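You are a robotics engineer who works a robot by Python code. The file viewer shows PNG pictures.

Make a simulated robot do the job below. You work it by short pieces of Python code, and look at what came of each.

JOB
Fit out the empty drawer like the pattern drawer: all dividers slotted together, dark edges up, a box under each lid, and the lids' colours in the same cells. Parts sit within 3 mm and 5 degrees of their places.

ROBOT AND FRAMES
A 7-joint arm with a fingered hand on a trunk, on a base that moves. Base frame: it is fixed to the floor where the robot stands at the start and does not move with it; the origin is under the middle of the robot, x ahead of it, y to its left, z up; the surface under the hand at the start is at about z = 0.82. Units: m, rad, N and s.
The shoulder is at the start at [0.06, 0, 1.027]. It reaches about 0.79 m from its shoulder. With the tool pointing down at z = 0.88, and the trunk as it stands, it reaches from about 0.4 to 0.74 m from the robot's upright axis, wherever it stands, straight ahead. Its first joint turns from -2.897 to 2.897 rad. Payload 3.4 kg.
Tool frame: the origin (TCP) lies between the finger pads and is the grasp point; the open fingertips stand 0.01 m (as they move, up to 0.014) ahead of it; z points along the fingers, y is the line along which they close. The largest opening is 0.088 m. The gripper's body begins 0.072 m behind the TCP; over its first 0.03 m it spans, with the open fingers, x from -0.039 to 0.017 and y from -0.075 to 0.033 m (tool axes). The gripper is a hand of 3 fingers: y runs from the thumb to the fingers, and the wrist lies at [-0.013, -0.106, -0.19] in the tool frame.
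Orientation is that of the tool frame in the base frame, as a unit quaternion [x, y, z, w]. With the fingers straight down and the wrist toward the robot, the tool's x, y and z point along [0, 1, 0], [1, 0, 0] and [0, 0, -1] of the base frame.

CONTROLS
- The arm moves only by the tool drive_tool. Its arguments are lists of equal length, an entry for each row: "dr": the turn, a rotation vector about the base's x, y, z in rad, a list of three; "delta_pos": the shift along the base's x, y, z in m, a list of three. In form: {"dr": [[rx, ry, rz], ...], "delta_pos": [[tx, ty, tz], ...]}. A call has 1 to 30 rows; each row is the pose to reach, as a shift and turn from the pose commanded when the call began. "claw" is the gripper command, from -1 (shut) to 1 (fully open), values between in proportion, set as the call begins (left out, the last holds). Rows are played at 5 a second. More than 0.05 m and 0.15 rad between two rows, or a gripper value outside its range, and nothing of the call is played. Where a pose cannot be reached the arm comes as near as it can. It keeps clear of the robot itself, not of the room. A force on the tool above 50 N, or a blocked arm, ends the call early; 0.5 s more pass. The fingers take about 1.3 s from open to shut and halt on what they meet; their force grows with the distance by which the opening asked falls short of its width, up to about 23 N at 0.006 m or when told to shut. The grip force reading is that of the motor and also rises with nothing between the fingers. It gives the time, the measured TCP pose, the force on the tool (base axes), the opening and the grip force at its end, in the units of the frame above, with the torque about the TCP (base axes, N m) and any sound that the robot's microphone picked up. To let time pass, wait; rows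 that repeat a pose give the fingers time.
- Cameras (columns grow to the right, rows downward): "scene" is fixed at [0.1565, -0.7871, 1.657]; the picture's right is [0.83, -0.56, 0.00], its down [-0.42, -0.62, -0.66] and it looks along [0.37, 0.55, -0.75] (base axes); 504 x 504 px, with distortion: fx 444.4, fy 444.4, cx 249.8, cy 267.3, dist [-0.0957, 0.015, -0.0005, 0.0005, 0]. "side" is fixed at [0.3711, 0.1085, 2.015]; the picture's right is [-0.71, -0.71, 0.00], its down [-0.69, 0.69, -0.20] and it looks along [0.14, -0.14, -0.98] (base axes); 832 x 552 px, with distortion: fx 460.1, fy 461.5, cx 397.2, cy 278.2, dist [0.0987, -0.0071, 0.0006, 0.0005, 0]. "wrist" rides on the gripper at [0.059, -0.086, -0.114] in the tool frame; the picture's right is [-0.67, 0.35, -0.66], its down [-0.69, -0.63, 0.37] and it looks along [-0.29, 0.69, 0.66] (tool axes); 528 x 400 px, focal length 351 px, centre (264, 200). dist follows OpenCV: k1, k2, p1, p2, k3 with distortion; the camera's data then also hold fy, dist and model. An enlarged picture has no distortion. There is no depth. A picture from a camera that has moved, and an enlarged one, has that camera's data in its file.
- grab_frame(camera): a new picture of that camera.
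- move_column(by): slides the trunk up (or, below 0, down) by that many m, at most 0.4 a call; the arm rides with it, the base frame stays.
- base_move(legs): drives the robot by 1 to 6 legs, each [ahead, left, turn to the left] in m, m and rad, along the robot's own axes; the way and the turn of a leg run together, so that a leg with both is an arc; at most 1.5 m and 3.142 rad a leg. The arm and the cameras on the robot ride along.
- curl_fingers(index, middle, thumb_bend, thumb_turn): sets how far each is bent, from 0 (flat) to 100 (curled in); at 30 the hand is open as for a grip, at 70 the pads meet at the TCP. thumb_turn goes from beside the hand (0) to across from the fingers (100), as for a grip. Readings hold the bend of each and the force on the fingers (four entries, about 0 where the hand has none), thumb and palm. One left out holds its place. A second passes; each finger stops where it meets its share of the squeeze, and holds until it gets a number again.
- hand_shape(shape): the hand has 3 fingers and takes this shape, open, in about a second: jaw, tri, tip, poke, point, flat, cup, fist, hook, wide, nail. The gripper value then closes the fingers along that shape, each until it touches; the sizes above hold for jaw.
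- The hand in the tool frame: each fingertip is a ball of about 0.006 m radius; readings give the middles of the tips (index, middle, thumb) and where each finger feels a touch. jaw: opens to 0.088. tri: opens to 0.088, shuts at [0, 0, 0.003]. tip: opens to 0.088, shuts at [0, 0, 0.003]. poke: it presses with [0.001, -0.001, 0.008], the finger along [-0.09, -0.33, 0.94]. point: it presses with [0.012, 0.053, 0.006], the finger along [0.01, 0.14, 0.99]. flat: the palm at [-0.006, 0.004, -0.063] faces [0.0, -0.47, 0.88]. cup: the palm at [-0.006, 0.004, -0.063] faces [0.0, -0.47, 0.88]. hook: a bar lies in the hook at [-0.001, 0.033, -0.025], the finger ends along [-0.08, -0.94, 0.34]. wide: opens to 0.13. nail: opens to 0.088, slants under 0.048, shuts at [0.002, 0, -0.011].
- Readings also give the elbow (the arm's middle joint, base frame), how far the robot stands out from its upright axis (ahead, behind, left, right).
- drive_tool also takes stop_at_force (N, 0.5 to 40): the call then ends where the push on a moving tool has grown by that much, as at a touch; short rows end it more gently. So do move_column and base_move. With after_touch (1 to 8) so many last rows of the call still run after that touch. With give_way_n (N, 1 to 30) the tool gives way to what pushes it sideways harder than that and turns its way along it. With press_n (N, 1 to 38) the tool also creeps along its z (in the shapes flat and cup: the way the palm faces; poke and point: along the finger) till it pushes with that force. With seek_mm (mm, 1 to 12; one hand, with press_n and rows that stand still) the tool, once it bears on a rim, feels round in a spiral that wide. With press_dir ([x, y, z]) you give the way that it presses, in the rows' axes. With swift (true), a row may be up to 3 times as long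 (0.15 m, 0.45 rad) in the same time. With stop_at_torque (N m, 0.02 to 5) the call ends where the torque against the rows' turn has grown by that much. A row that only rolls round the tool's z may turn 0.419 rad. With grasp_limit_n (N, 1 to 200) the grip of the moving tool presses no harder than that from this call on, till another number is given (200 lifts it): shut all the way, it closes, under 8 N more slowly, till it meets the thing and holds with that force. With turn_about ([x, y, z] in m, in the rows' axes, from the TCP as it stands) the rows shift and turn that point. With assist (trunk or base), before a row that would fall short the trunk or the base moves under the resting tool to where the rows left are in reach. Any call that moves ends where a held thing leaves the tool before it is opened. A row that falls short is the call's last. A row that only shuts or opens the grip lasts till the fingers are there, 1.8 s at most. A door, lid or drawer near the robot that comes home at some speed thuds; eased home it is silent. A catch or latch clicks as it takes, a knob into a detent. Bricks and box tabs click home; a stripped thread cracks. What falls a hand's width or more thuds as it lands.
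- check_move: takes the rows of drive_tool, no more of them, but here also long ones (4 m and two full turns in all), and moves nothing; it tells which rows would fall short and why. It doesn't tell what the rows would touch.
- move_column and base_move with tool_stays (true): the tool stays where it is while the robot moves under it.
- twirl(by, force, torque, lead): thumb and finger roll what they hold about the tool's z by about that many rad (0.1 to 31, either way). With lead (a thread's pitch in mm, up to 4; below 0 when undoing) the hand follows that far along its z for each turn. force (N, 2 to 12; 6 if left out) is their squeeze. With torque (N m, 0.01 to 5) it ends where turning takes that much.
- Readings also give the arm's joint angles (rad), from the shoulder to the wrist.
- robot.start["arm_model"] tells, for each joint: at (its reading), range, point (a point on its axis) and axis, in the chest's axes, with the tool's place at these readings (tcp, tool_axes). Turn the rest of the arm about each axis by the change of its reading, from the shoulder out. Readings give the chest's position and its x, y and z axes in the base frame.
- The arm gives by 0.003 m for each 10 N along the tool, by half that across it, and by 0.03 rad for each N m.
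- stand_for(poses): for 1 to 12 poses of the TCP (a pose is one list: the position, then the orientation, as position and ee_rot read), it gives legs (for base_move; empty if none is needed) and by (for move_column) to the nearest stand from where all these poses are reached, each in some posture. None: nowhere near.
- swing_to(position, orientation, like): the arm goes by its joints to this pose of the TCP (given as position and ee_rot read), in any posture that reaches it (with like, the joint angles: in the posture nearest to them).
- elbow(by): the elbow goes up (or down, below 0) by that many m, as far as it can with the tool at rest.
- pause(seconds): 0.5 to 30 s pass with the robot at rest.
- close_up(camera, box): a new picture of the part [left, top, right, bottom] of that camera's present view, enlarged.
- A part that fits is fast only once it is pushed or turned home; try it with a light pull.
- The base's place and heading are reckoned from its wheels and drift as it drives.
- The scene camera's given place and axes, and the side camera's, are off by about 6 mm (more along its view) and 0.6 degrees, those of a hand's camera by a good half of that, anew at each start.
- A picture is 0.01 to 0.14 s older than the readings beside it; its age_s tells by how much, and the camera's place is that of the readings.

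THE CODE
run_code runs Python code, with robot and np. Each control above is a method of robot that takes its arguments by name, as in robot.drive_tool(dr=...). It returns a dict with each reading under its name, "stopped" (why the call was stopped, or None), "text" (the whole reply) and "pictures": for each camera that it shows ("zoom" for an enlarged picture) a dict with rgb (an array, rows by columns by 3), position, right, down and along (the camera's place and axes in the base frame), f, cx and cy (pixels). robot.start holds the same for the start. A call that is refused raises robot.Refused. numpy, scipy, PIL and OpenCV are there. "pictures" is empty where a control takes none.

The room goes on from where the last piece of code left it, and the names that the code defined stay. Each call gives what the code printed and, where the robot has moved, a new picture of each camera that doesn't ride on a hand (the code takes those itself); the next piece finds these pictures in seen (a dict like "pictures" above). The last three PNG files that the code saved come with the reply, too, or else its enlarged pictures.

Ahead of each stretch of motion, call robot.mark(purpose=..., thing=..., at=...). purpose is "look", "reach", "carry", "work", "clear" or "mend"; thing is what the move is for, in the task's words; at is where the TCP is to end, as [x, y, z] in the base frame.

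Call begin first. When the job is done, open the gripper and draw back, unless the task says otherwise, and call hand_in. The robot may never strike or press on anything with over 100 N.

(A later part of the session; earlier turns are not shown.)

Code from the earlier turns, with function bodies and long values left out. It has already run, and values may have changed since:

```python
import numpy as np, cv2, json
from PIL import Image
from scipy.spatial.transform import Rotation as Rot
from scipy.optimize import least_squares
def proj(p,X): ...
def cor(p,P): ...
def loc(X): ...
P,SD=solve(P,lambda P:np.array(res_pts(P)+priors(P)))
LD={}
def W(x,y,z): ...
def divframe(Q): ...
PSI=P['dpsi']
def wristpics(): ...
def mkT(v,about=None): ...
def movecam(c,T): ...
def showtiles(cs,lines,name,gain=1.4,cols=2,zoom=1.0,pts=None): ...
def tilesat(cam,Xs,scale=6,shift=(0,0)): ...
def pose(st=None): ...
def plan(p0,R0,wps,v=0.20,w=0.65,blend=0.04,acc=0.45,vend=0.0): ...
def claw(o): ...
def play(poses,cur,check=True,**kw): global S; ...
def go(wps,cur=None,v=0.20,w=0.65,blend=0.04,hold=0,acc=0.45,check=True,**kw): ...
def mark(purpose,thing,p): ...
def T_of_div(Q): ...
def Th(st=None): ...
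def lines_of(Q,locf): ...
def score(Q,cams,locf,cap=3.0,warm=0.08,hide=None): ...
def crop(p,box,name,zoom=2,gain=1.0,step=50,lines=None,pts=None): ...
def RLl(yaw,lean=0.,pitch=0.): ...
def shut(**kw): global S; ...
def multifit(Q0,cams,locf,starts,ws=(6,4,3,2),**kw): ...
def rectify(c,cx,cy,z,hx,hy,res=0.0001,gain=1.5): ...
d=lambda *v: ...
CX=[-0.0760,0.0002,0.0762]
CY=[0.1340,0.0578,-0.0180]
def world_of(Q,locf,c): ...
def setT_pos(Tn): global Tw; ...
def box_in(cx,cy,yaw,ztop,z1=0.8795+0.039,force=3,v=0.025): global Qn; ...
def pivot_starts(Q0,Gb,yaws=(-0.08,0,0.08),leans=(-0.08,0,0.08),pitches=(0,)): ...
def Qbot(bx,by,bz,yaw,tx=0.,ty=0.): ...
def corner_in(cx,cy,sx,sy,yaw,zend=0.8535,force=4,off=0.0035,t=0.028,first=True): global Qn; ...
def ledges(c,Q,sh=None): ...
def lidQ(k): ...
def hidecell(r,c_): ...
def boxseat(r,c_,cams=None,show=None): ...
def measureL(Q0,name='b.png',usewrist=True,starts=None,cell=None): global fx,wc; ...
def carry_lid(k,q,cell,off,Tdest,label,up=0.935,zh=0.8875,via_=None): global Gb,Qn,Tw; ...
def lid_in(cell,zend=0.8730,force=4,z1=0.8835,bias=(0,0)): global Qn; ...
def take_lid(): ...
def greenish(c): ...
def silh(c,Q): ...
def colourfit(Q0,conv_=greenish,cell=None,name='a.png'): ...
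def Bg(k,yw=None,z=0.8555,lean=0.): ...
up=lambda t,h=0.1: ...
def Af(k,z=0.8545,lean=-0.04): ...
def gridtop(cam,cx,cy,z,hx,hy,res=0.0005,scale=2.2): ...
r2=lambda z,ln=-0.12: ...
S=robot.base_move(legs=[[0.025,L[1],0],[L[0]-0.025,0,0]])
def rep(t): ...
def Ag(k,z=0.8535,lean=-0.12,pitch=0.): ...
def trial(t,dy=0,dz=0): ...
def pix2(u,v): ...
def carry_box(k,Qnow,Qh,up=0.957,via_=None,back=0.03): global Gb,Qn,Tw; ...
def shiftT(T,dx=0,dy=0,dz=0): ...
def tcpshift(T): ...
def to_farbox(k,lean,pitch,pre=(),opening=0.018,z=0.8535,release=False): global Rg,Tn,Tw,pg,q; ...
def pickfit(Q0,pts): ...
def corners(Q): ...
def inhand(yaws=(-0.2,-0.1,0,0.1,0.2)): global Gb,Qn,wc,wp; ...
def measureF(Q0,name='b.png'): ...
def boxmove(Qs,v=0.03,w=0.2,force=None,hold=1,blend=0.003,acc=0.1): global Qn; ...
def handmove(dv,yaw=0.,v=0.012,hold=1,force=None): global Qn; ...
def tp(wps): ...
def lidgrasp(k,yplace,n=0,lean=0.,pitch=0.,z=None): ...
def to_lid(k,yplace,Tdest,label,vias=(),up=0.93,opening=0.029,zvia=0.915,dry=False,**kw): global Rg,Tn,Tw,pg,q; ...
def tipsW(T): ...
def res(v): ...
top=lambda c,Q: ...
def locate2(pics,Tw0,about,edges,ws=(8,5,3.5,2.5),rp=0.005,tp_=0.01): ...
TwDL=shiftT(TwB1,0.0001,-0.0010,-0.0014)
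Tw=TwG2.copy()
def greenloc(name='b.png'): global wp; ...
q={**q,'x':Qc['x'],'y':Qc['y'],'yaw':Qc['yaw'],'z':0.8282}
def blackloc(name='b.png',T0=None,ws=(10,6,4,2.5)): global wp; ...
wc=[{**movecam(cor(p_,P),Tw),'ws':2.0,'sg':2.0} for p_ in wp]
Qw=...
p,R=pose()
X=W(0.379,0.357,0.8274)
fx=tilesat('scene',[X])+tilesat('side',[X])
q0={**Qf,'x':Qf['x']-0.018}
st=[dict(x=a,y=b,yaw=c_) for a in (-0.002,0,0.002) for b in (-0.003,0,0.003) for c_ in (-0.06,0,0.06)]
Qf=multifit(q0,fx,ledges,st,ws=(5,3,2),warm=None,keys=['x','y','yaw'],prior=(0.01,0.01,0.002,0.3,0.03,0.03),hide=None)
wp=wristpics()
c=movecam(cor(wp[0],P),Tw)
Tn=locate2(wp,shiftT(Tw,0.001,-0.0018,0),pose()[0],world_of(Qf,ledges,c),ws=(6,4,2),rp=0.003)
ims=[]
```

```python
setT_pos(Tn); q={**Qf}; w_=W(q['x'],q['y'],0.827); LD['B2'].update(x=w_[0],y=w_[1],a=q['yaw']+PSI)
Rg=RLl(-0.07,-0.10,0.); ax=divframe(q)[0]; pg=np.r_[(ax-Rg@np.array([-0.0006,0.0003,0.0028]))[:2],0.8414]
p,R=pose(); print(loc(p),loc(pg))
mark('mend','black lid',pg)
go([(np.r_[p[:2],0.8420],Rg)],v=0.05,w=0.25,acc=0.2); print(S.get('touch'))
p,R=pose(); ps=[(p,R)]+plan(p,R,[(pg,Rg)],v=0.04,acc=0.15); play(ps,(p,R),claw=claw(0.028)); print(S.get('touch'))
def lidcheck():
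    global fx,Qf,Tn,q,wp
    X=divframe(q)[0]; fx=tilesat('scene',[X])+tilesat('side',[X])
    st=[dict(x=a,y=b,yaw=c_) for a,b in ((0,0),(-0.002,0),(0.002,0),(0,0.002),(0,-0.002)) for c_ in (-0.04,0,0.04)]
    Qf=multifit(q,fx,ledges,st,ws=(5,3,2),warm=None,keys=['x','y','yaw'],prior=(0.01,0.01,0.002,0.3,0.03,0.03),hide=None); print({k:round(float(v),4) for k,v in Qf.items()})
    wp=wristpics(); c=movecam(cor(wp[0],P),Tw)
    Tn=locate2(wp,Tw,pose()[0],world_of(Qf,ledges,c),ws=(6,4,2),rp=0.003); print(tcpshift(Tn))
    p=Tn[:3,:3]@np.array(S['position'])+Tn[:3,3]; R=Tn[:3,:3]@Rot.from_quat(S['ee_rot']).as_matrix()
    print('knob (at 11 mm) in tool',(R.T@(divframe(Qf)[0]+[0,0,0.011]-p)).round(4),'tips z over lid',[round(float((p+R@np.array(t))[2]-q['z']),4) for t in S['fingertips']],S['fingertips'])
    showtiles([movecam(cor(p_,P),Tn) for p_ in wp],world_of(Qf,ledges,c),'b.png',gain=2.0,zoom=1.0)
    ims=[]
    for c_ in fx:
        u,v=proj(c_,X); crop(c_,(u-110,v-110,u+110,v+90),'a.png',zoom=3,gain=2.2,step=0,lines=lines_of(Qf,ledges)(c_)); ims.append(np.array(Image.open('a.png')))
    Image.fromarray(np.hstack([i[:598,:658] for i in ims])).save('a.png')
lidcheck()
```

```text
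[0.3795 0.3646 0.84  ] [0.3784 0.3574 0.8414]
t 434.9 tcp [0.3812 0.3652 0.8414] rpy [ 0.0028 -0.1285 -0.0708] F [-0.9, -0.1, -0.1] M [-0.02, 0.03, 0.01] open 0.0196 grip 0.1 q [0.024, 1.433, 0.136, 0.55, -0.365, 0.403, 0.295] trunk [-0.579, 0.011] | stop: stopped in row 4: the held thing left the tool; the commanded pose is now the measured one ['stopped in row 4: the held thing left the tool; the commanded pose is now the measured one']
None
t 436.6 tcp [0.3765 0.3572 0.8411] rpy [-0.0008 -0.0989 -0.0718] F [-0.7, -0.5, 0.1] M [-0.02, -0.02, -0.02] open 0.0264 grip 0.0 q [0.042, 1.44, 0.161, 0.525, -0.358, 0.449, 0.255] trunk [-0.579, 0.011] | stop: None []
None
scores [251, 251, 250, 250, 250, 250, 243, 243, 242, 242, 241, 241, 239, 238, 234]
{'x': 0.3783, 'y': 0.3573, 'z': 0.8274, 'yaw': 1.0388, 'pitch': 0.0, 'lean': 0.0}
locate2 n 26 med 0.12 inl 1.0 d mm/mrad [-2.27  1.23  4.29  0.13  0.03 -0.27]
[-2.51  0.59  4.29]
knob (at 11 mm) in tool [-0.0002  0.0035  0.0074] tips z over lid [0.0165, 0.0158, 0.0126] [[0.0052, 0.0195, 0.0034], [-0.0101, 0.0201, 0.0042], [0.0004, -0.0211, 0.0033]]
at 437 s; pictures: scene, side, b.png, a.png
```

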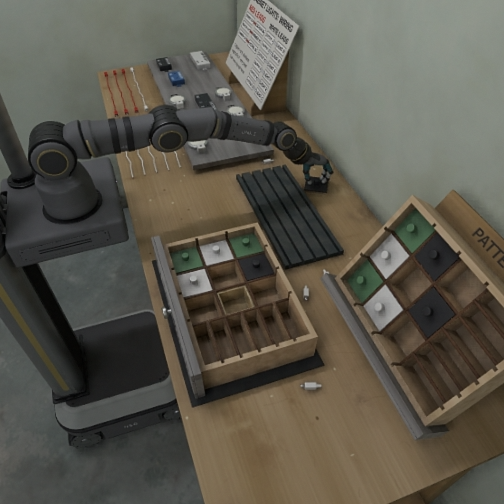

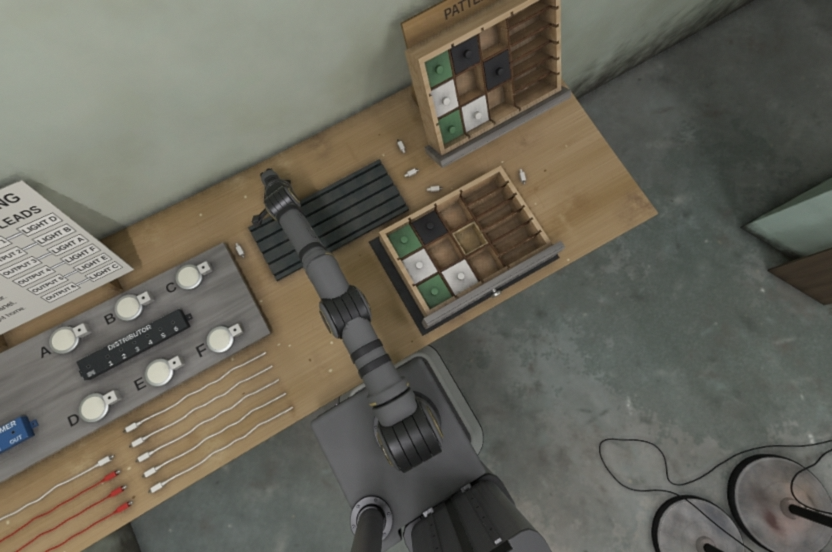

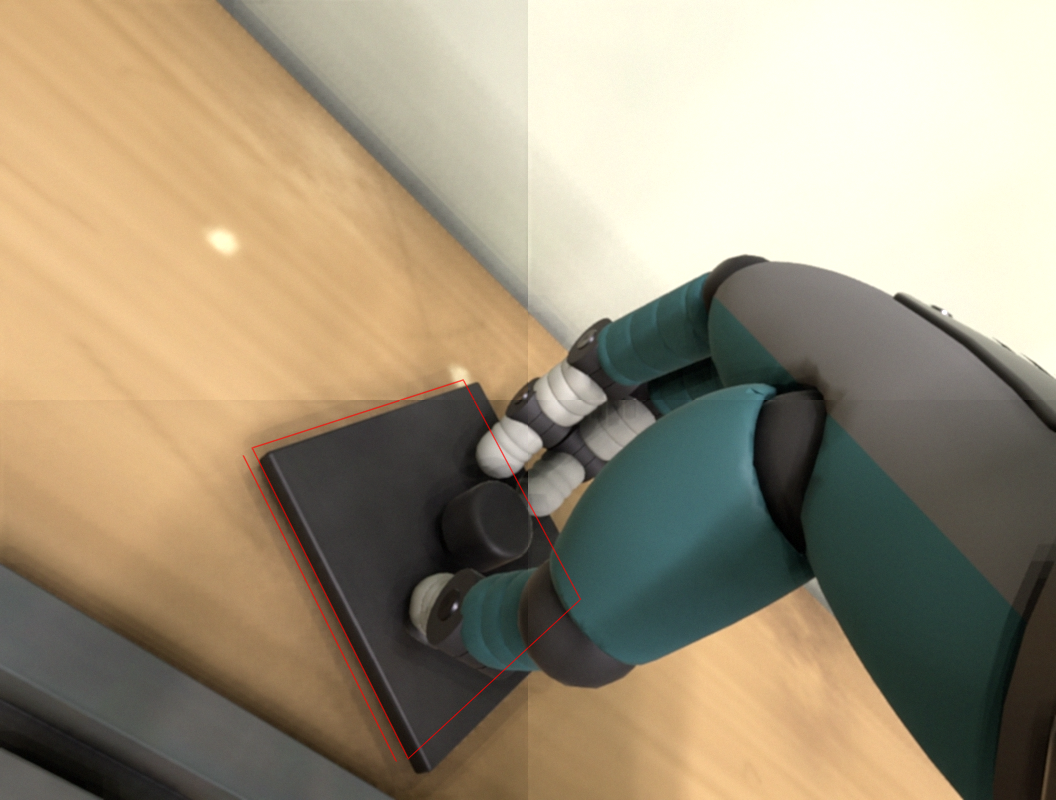

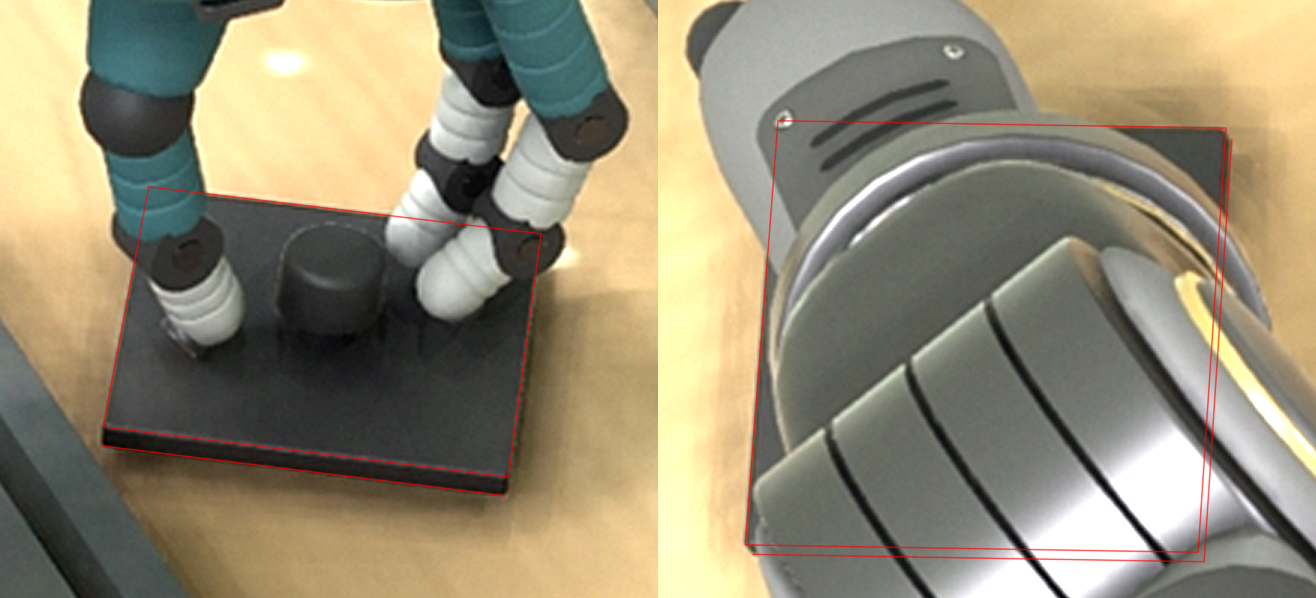

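```python
def cornerloc(Q,pts,zoom=1.0,rp=0.003):
    cs=[cor(p_,P) for p_ in wp]; o,Rb=divframe(Q); ab=pose()[0]; tw,th=int(528*zoom),int(400*zoom)
    def px(u,v): i=int(u>=tw)+2*int(v>=th); return i,np.array([(u-tw*(i%2))/zoom,(v-th*(i//2))/zoom])
    def res(v):
        T=mkT(v,ab)@Tw; r=[]
        for X_,uv in pts:
            i,u=px(*uv); r+=list(proj(movecam(cs[i],T),o+Rb@np.array(X_))-u)
        return np.r_[r,v[:3]/0.01,v[3:]/rp]
    s=least_squares(res,np.zeros(6),x_scale=0.001); print((s.x*1000).round(2),s.fun.round(1)); return mkT(s.x,ab)@Tw
h=0.0341
T1=cornerloc(Qf,[((h,-h,0),(479,384)),((h,h,0),(270,452)),((h,h,-0.004),(261,460)),((-h,h,-0.004),(417,772)),((-h,h,0),(430,768))])
c=movecam(cor(wp[0],P),Tw)
Tn=locate2(wp,T1,pose()[0],world_of(Qf,ledges,c),ws=(3,2),rp=0.003); print(tcpshift(Tn))
p=Tn[:3,:3]@np.array(S['position'])+Tn[:3,3]; R=Tn[:3,:3]@Rot.from_quat(S['ee_rot']).as_matrix()
print('knob (at 11 mm) in tool',(R.T@(divframe(Qf)[0]+[0,0,0.011]-p)).round(4),'tips z over lid',[round(float((p+R@np.array(t))[2]-q['z']),4) for t in S['fingertips']],S['fingertips'])
showtiles([movecam(cor(p_,P),Tn) for p_ in wp],world_of(Qf,ledges,c),'b.png',gain=2.0,zoom=1.0)
```

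```text
[-0.47  3.68  0.26  0.02 -1.26  1.22] [-0.2 -1.1  0.5  0.5  0.1  0.1  0.  -0.7 -0.4  0.8 -0.   0.4  0.   0.  -0.4  0.4]
locate2 n 51 med 0.13 inl 0.96 d mm/mrad [ 0.85 -1.02 -1.26 -0.07 -1.83 -2.69]
[-0.32  2.67 -1.01]
knob (at 11 mm) in tool [-0.0024  0.002   0.0019] tips z over lid [0.0113, 0.0105, 0.0073] [[0.0052, 0.0195, 0.0034], [-0.0101, 0.0201, 0.0042], [0.0004, -0.0211, 0.0033]]
at 437 s; pictures: b.png
```

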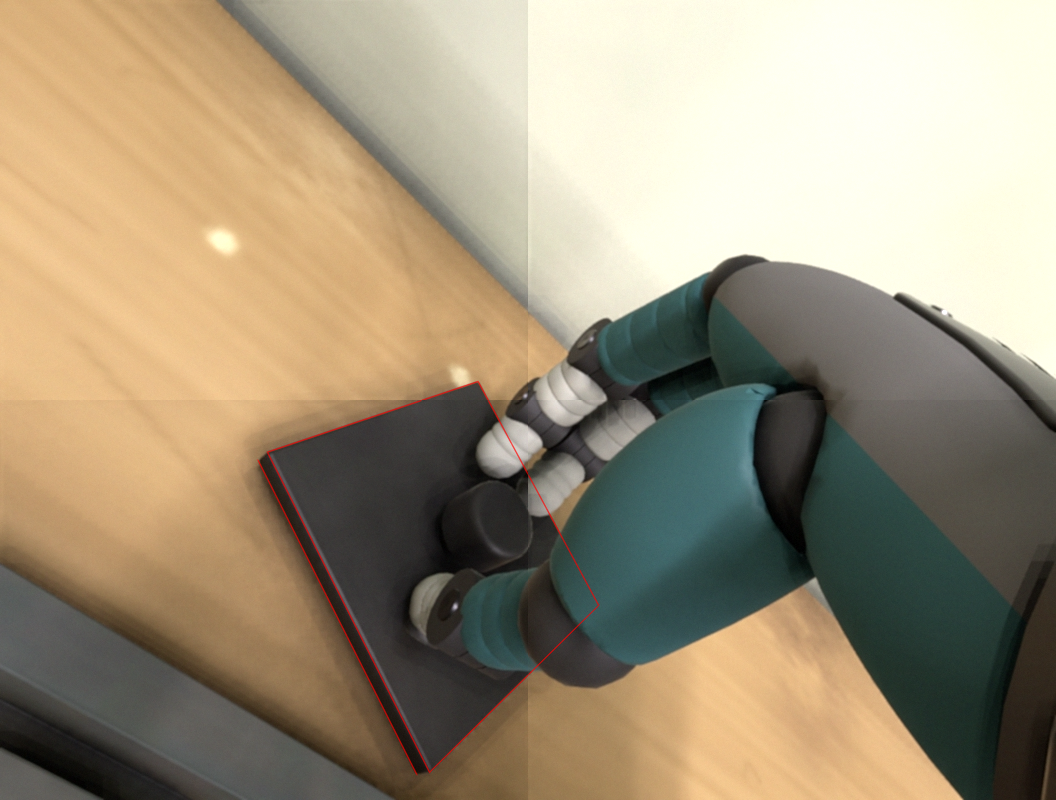

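```python
setT_pos(Tn); q={**Qf}; p,R=pose()
go([(p-0.0020*R[:,0]+d(0.0012,0,0.0009),R)],v=0.02,acc=0.15); print(S.get('touch'))
wp=wristpics(); c=movecam(cor(wp[0],P),Tw); best=[]
for sh in ((0,0,0),(0,0.002,0),(0,-0.002,0),(0.002,0,0),(-0.002,0,0)):
    T=locate2(wp,shiftT(Tw,*sh),pose()[0],world_of(Qf,ledges,c),ws=(4,3,2),rp=0.003)
    best.append((score(Qf,[movecam(cor(p_,P),T) for p_ in wp],ledges,warm=None),T))
best.sort(key=lambda b:-b[0]); print([round(b[0]) for b in best]); Tn=best[0][1]
p=Tn[:3,:3]@np.array(S['position'])+Tn[:3,3]; R=Tn[:3,:3]@Rot.from_quat(S['ee_rot']).as_matrix()
print('knob (at 11 mm) in tool',(R.T@(divframe(Qf)[0]+[0,0,0.011]-p)).round(4),'tips z over lid',[round(float((p+R@np.array(t))[2]-q['z']),4) for t in S['fingertips']],S['fingertips'])
showtiles([movecam(cor(p_,P),Tn) for p_ in wp],world_of(Qf,ledges,c),'b.png',gain=2.0,zoom=1.0)
```

```text
t 437.3 tcp [0.3776 0.3588 0.8402] rpy [-0.0008 -0.0989 -0.0718] F [0.9, -0.6, 0.0] M [-0.03, 0.04, 0.02] open 0.0264 grip 0.2 q [0.045, 1.447, 0.166, 0.51, -0.356, 0.456, 0.244] trunk [-0.579, 0.011] | stop: None []
None
locate2 n 35 med 0.11 inl 0.97 d mm/mrad [ 0.   -0.94  0.28  0.98  0.11 -1.3 ]
locate2 n 20 med 0.25 inl 0.95 d mm/mrad [ 0.41 -0.42 -0.83  0.81 -0.81 -3.44]
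locate2 n 37 med 0.17 inl 0.97 d mm/mrad [ 0.12 -0.13  0.81  0.22 -1.66 -2.32]
locate2 n 35 med 0.24 inl 0.97 d mm/mrad [-0.28  0.28  0.58  0.07 -1.46 -2.09]
locate2 n 36 med 0.14 inl 0.97 d mm/mrad [ 0.58 -0.15  0.4   0.38 -2.42 -2.71]
[92, 87, 83, 77, 44]
knob (at 11 mm) in tool [0.0006 0.0003 0.0026] tips z over lid [0.0122, 0.0114, 0.0082] [[0.0052, 0.0195, 0.0034], [-0.0101, 0.0201, 0.0042], [0.0004, -0.0211, 0.0033]]
at 437 s; pictures: scene, side, b.png
```

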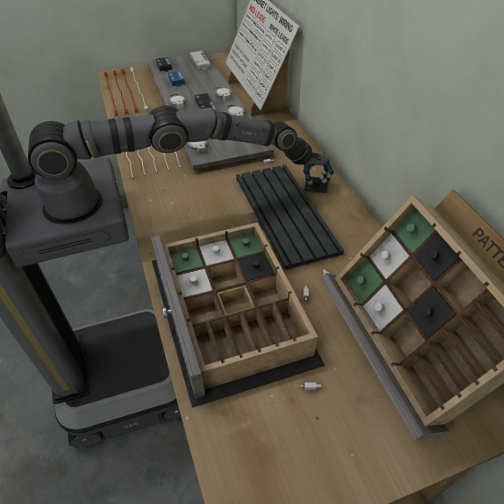

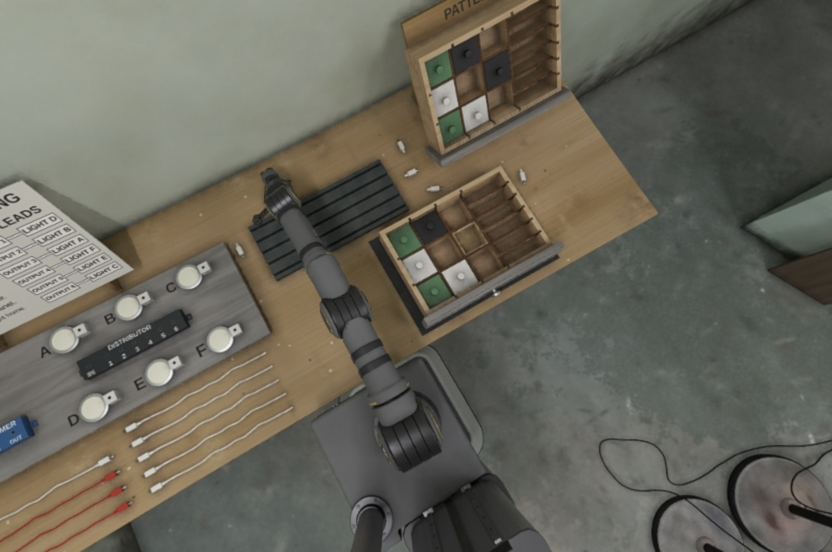

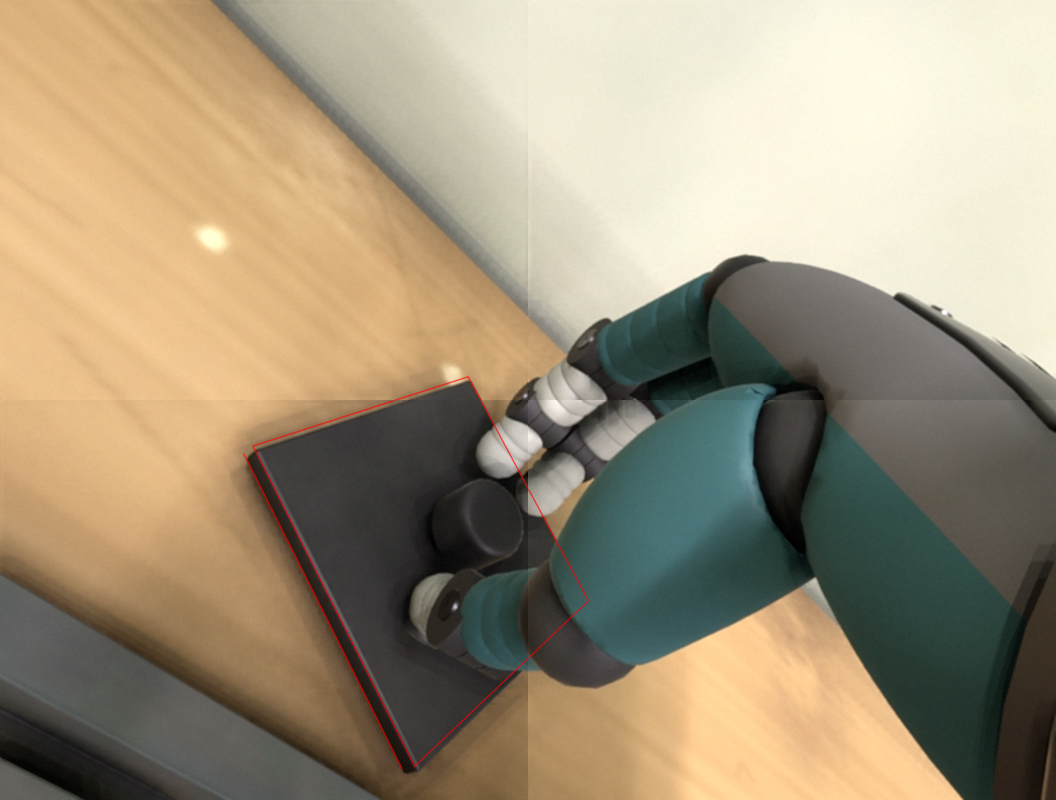

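```python
setT_pos(Tn); shut(grasp_limit_n=14); print(S.get('touch'),S['opening'])
def circ(t):
    t=np.array(t)[:,:2]; A=2*(t[1:]-t[0]); b=(t[1:]**2).sum(1)-(t[0]**2).sum(); c=np.linalg.solve(A,b); return c.round(4),np.linalg.norm(t[0]-c).round(4)
try: print('circle',circ(S['touch']))
except Exception as e: print(e)
wp=wristpics(); wc=[{**movecam(cor(p_,P),Tw),'ws':2.0,'sg':2.0} for p_ in wp]
st=[dict(x=a,y=b,lean=c_) for a in (-0.002,0,0.002) for b in (-0.002,0,0.002) for c_ in (0,)]+[dict(z=0.0015)]
Qw=multifit(q,wc,ledges,st,ws=(5,3,2),warm=None,prior=(0.005,0.005,0.002,0.1,0.05,0.05),hide=None); print({k:round(float(v),4) for k,v in Qw.items()})
print((np.linalg.inv(Th())@T_of_div(Qw)@[0,0,0.011,1]).round(4))
showtiles(wc,lambda c:lines_of(Qw,ledges)(c),'b.png',gain=2.0,zoom=1.0)
X=divframe(q)[0]; c_=tilesat('scene',[X])[0]; u,v=proj(c_,X); crop(c_,(u-110,v-110,u+110,v+90),'a.png',zoom=3.5,gain=2.2,step=0)
```

```text
t 438.9 tcp [0.3777 0.3566 0.8409] rpy [-0.0008 -0.0989 -0.0718] F [-0.6, 0.3, -1.0] M [-0.02, 0.0, -0.01] open 0.0094 grip 11.4 q [0.047, 1.447, 0.166, 0.511, -0.356, 0.456, 0.244] trunk [-0.579, 0.011] | stop: None ['mean force: [-0.11, -0.09, 0.18]', 'touch: [[0.0042, 0.0109, 0.0033], [-0.0049, 0.0074, 0.0028], [-0.0001, -0.0062, 0.0039]]']
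[7.4, 4.1, 0.0, 0.0, 8.8, 0.0] [[0.0055, 0.0128, 0.0025], [-0.0094, 0.009, 0.0032], [0.0, -0.0104, 0.0027]]
[[0.0042, 0.0109, 0.0033], [-0.0049, 0.0074, 0.0028], [-0.0001, -0.0062, 0.0039]] 0.0094
circle (array([0.0023, 0.0023]), np.float64(0.0088))
scores [124, 124, 124, 124, 123, 106, 101, 100, 95, 86]
{'x': 0.3788, 'y': 0.3575, 'z': 0.8278, 'yaw': 1.096, 'pitch': 0.012, 'lean': 0.0023}
[0.0009 0.0009 0.0022 1.    ]
at 439 s; pictures: scene, side, b.png, a.png
```

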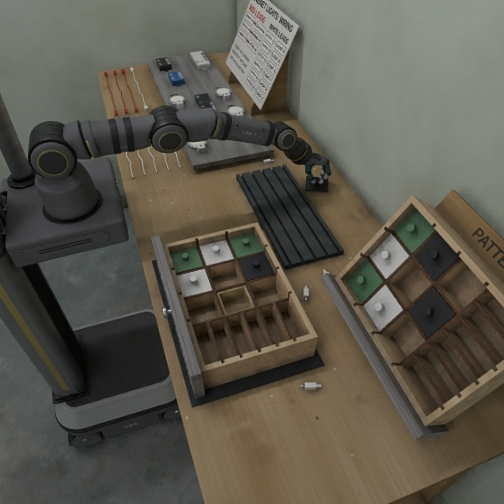

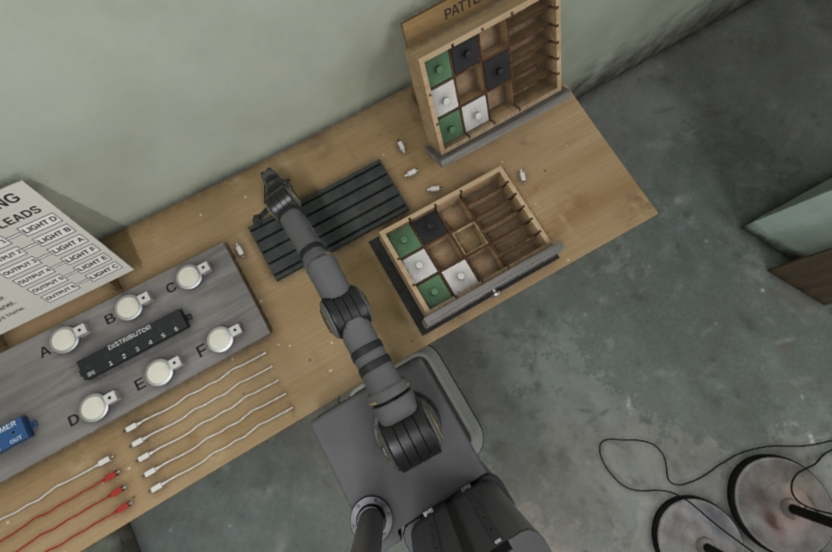

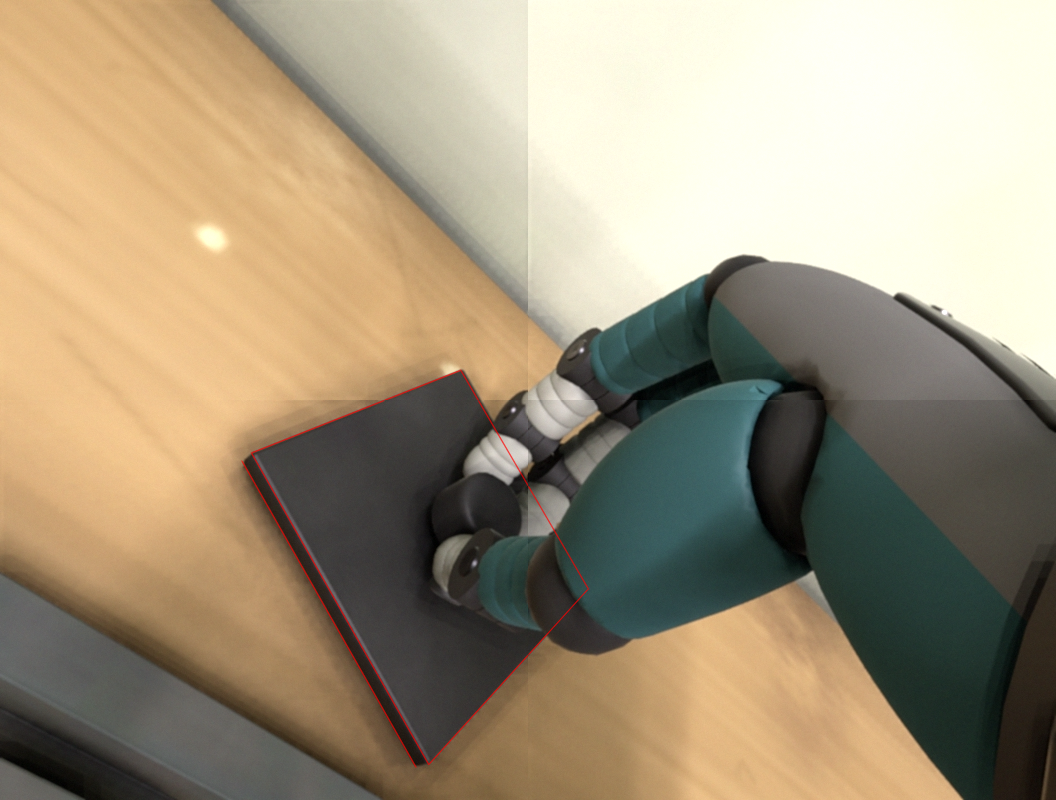

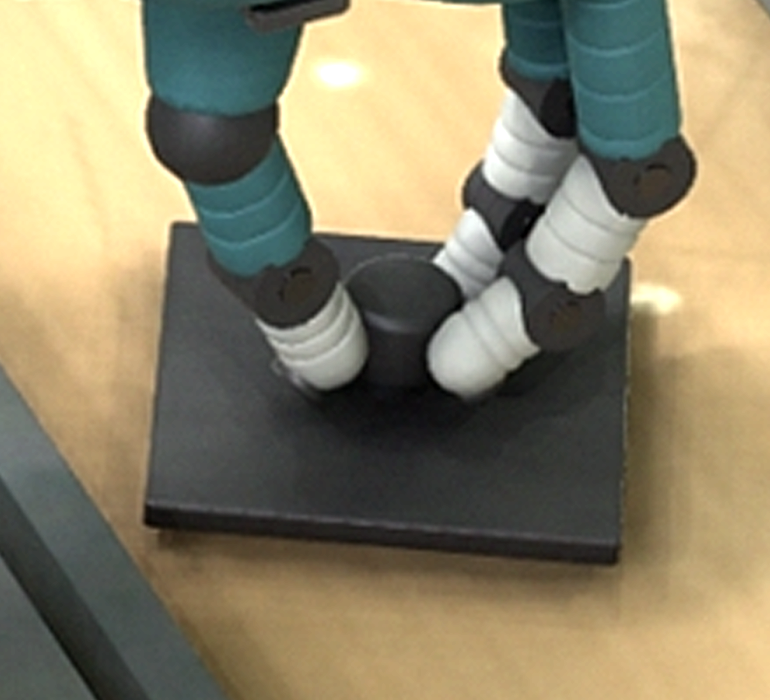

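```python
q={**q,'x':Qw['x'],'y':Qw['y'],'yaw':Qw['yaw'],'z':0.8277}
carry_lid('B2',q,(1,2),(0.,0.),TwDL,'black lid',zh=0.889)
```

```text
G [ 0.001  -0.0003  0.0133]
t 443.3 tcp [-0.0042 -0.0168  0.9047] rpy [ 0.0043 -0.1004 -1.1639] F [0.5, 0.6, -0.7] M [0.01, 0.0, -0.01] open 0.0093 grip 14.1 q [0.216, 0.595, -0.663, 2.053, -0.26, -0.091, 0.773] trunk [-0.579, 0.011] | stop: None ['mean force: [0.43, -0.37, -0.64]', 'touch: [[0.0031, 0.0102, 0.0025], [-0.0063, 0.0071, 0.0026], [0.0004, -0.0062, 0.0032]]']
[10.7, 4.3, 0.1, 0.0, 11.8, 0.1] [[0.0031, 0.0102, 0.0025], [-0.0063, 0.0071, 0.0026], [0.0004, -0.0062, 0.0032]]
locate n 307 med 0.33 inl 0.88 d mm/mrad [-0.41  0.52  0.06 -0.94 -1.03  0.1 ]
scores [297, 296, 296, 296, 295, 295, 279, 264, 262, 242, 239, 239, 214, 211, 209]
fit scene:37/0.44 side:14/0.56 wrist:2/0.34 wrist:46/0.09 wrist:4/0.50 sd [0.17 0.13 0.14 5.65 5.53 9.37]
{'x': 0.0001, 'y': -0.0197, 'z': 0.891, 'pitch': -0.0177, 'lean': 0.0087, 'yaw': -0.0107} corner z [0.8901 0.8913 0.8919 0.8906]
at 443 s; pictures: scene, side, b.png
```

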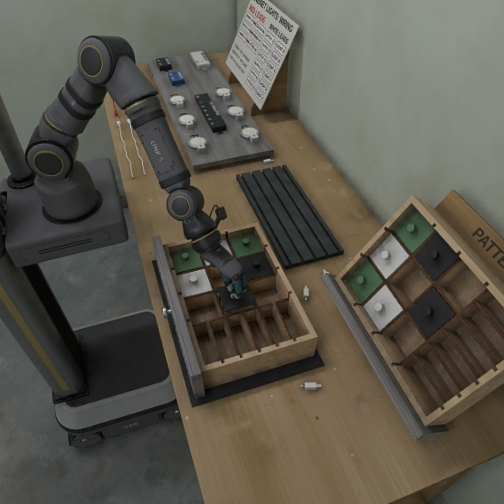

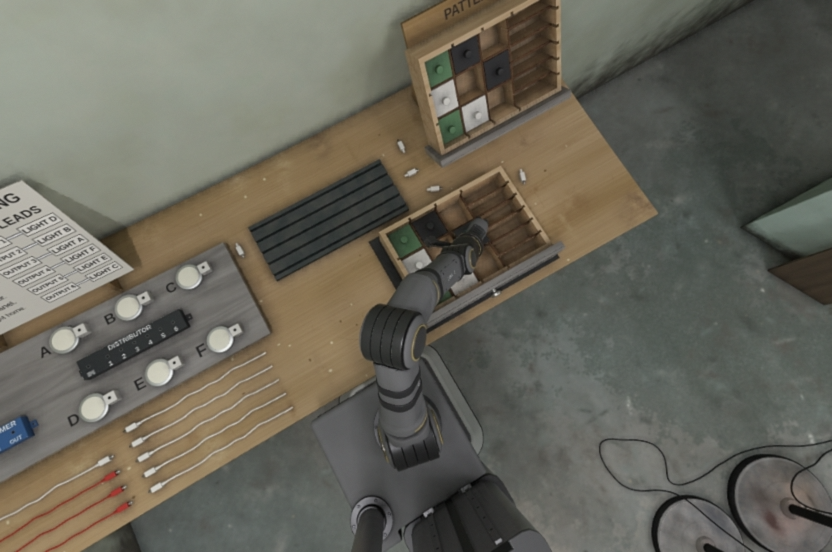

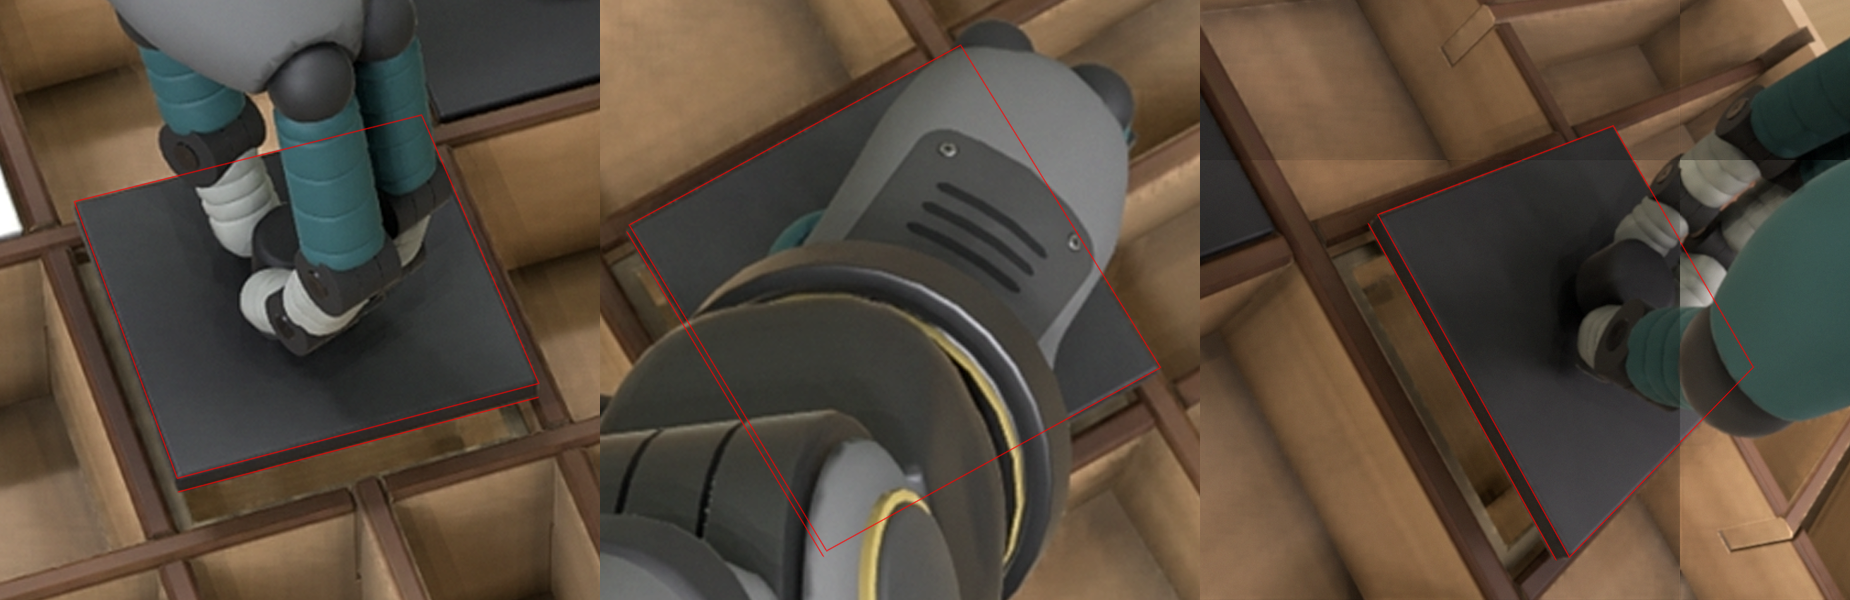

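```python
mark('work','black lid',pose()[0]+d(0,0.0015,-0.0165))
lid_in((1,2),zend=0.8728,force=10,bias=(0.0001,0.0004))
X=W(CX[1],CY[2],0.8755); c=tilesat('scene',[X])[0]; u,v=proj(c,X)
crop(c,(u-150,v-120,u+150,v+120),'a.png',zoom=4,gain=2.4,step=0)
```

```text
t 446.3 tcp [-0.0021 -0.0174  0.8885] rpy [ 0.0174 -0.0932 -1.1556] F [-0.7, 0.6, 4.3] M [-0.03, 0.0, -0.04] open 0.0094 grip 13.9 q [0.253, 0.635, -0.623, 2.049, -0.257, -0.133, 0.778] trunk [-0.579, 0.011] | stop: None ['touch: [[0.0051, 0.0107, 0.0031], [-0.0064, 0.0063, 0.0026], [-0.0004, -0.0065, 0.0026]]']
locate n 341 med 0.4 inl 0.76 d mm/mrad [ 0.51  0.27  0.24  2.94 -1.73  0.52]
scores [317, 316, 314, 314, 310, 310, 307, 285, 284, 284]
fit scene:25/0.36 side:18/0.77 wrist:3/1.08 wrist:20/0.33 wrist:4/0.83 sd [ 0.17  0.18  0.24  7.43  6.75 13.11]
{'x': 0.0006, 'y': -0.0172, 'z': 0.8759, 'yaw': 0.0001, 'pitch': 0.0139, 'lean': 0.0027} corner z [0.8763 0.8754 0.8755 0.8765]
off box mm 0.77 1.19
at 446 s; pictures: scene, side, b.png, a.png
```

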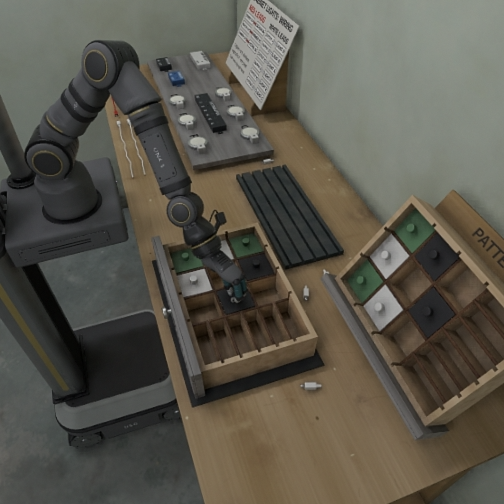

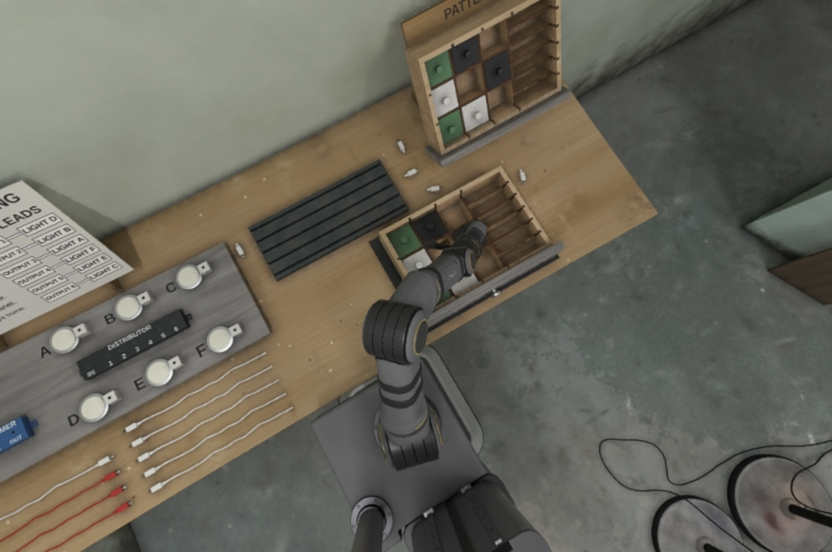

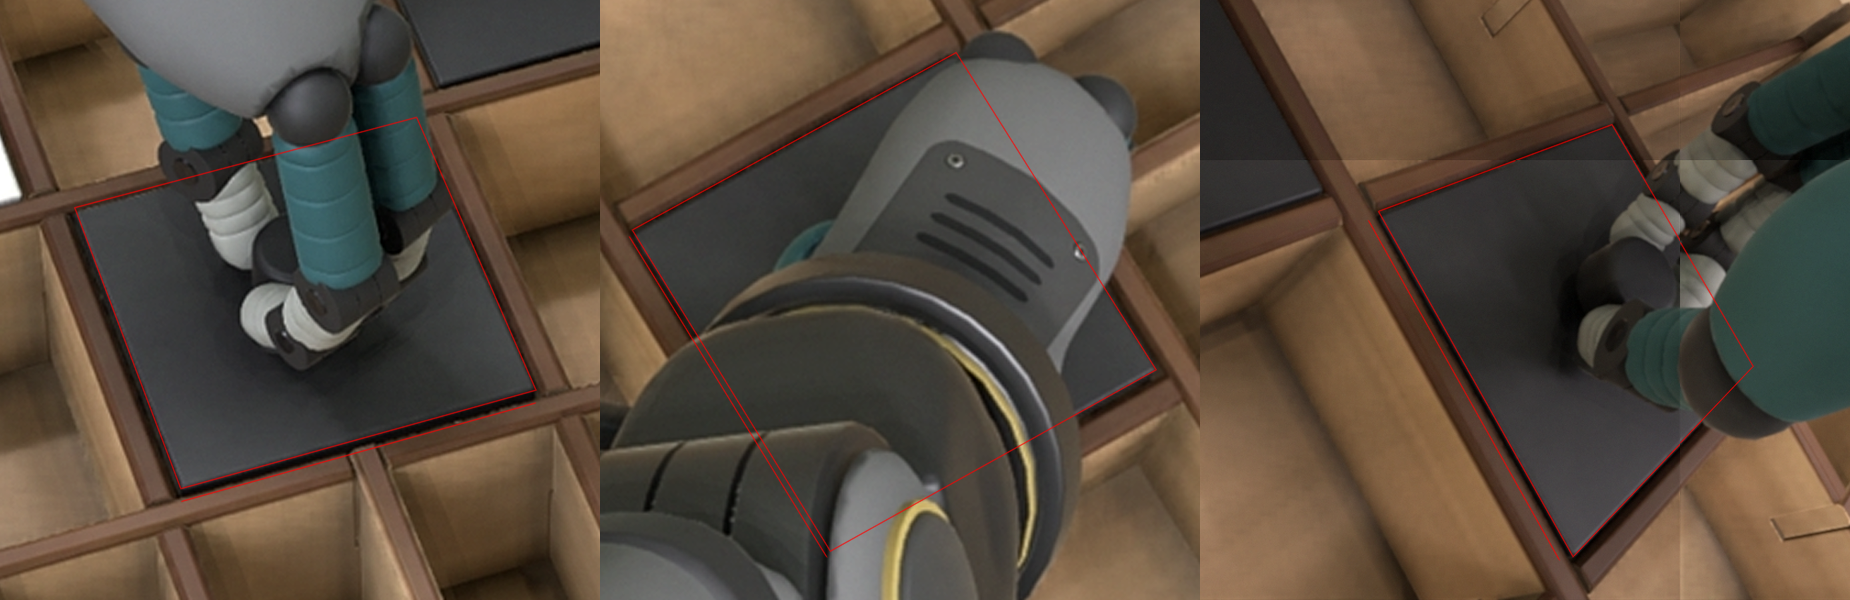

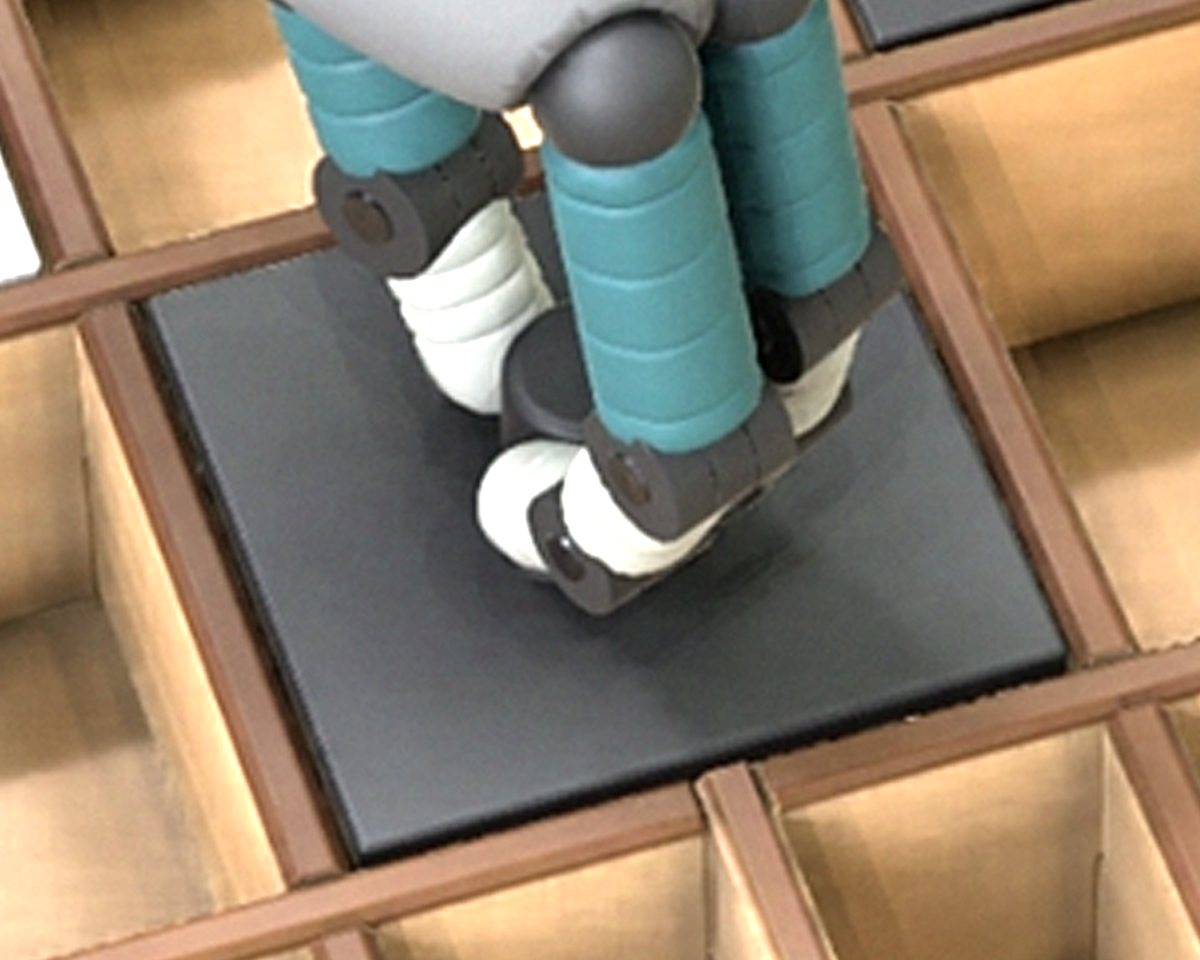

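```python
cb=c; p,R=pose()
go([(p+d(0,-0.0003,-0.0013),R)],v=0.01,acc=0.06,hold=1,stop_at_force=6)
c=tilesat('scene',[X])[0]
def patchshift(c0,c1,X,r=14):
    u,v=proj(c0,X); g=lambda c:cv2.getRectSubPix(cv2.cvtColor(c['rgb'],cv2.COLOR_RGB2GRAY).astype(np.float32),(2*r,2*r),(float(u),float(v)))
    a,b=g(c0),g(c1); M=np.eye(2,3,dtype=np.float32)
    try: cc,M=cv2.findTransformECC(a,b,M,cv2.MOTION_TRANSLATION,(3,100,1e-5),None,3); return M[:,2].round(2)
    except Exception as e: return None
for a,b in ((-1,-1),(1,-1),(-1,1)): print((a,b),patchshift(cb,c,W(CX[1]+a*0.031,CY[2]+b*0.031,0.8755),r=9))
crop(c,(u-150,v-120,u+150,v+120),'a.png',zoom=4,gain=2.4,step=0)
```

```text
t 447.1 tcp [-0.0017 -0.0176  0.8882] rpy [ 0.0174 -0.0932 -1.1556] F [-0.7, 1.4, 6.1] M [-0.03, 0.03, -0.05] open 0.0094 grip 13.9 q [0.255, 0.639, -0.623, 2.047, -0.257, -0.133, 0.78] trunk [-0.579, 0.011] | stop: None ['touch: [[0.0052, 0.0109, 0.003], [-0.0065, 0.0055, 0.0033], [0.0001, -0.006, 0.0025]]']
(-1, -1) [0.35 0.12]
(1, -1) [0.48 0.03]
(-1, 1) [ 0.13 -0.01]
at 447 s; pictures: scene, side, a.png
```

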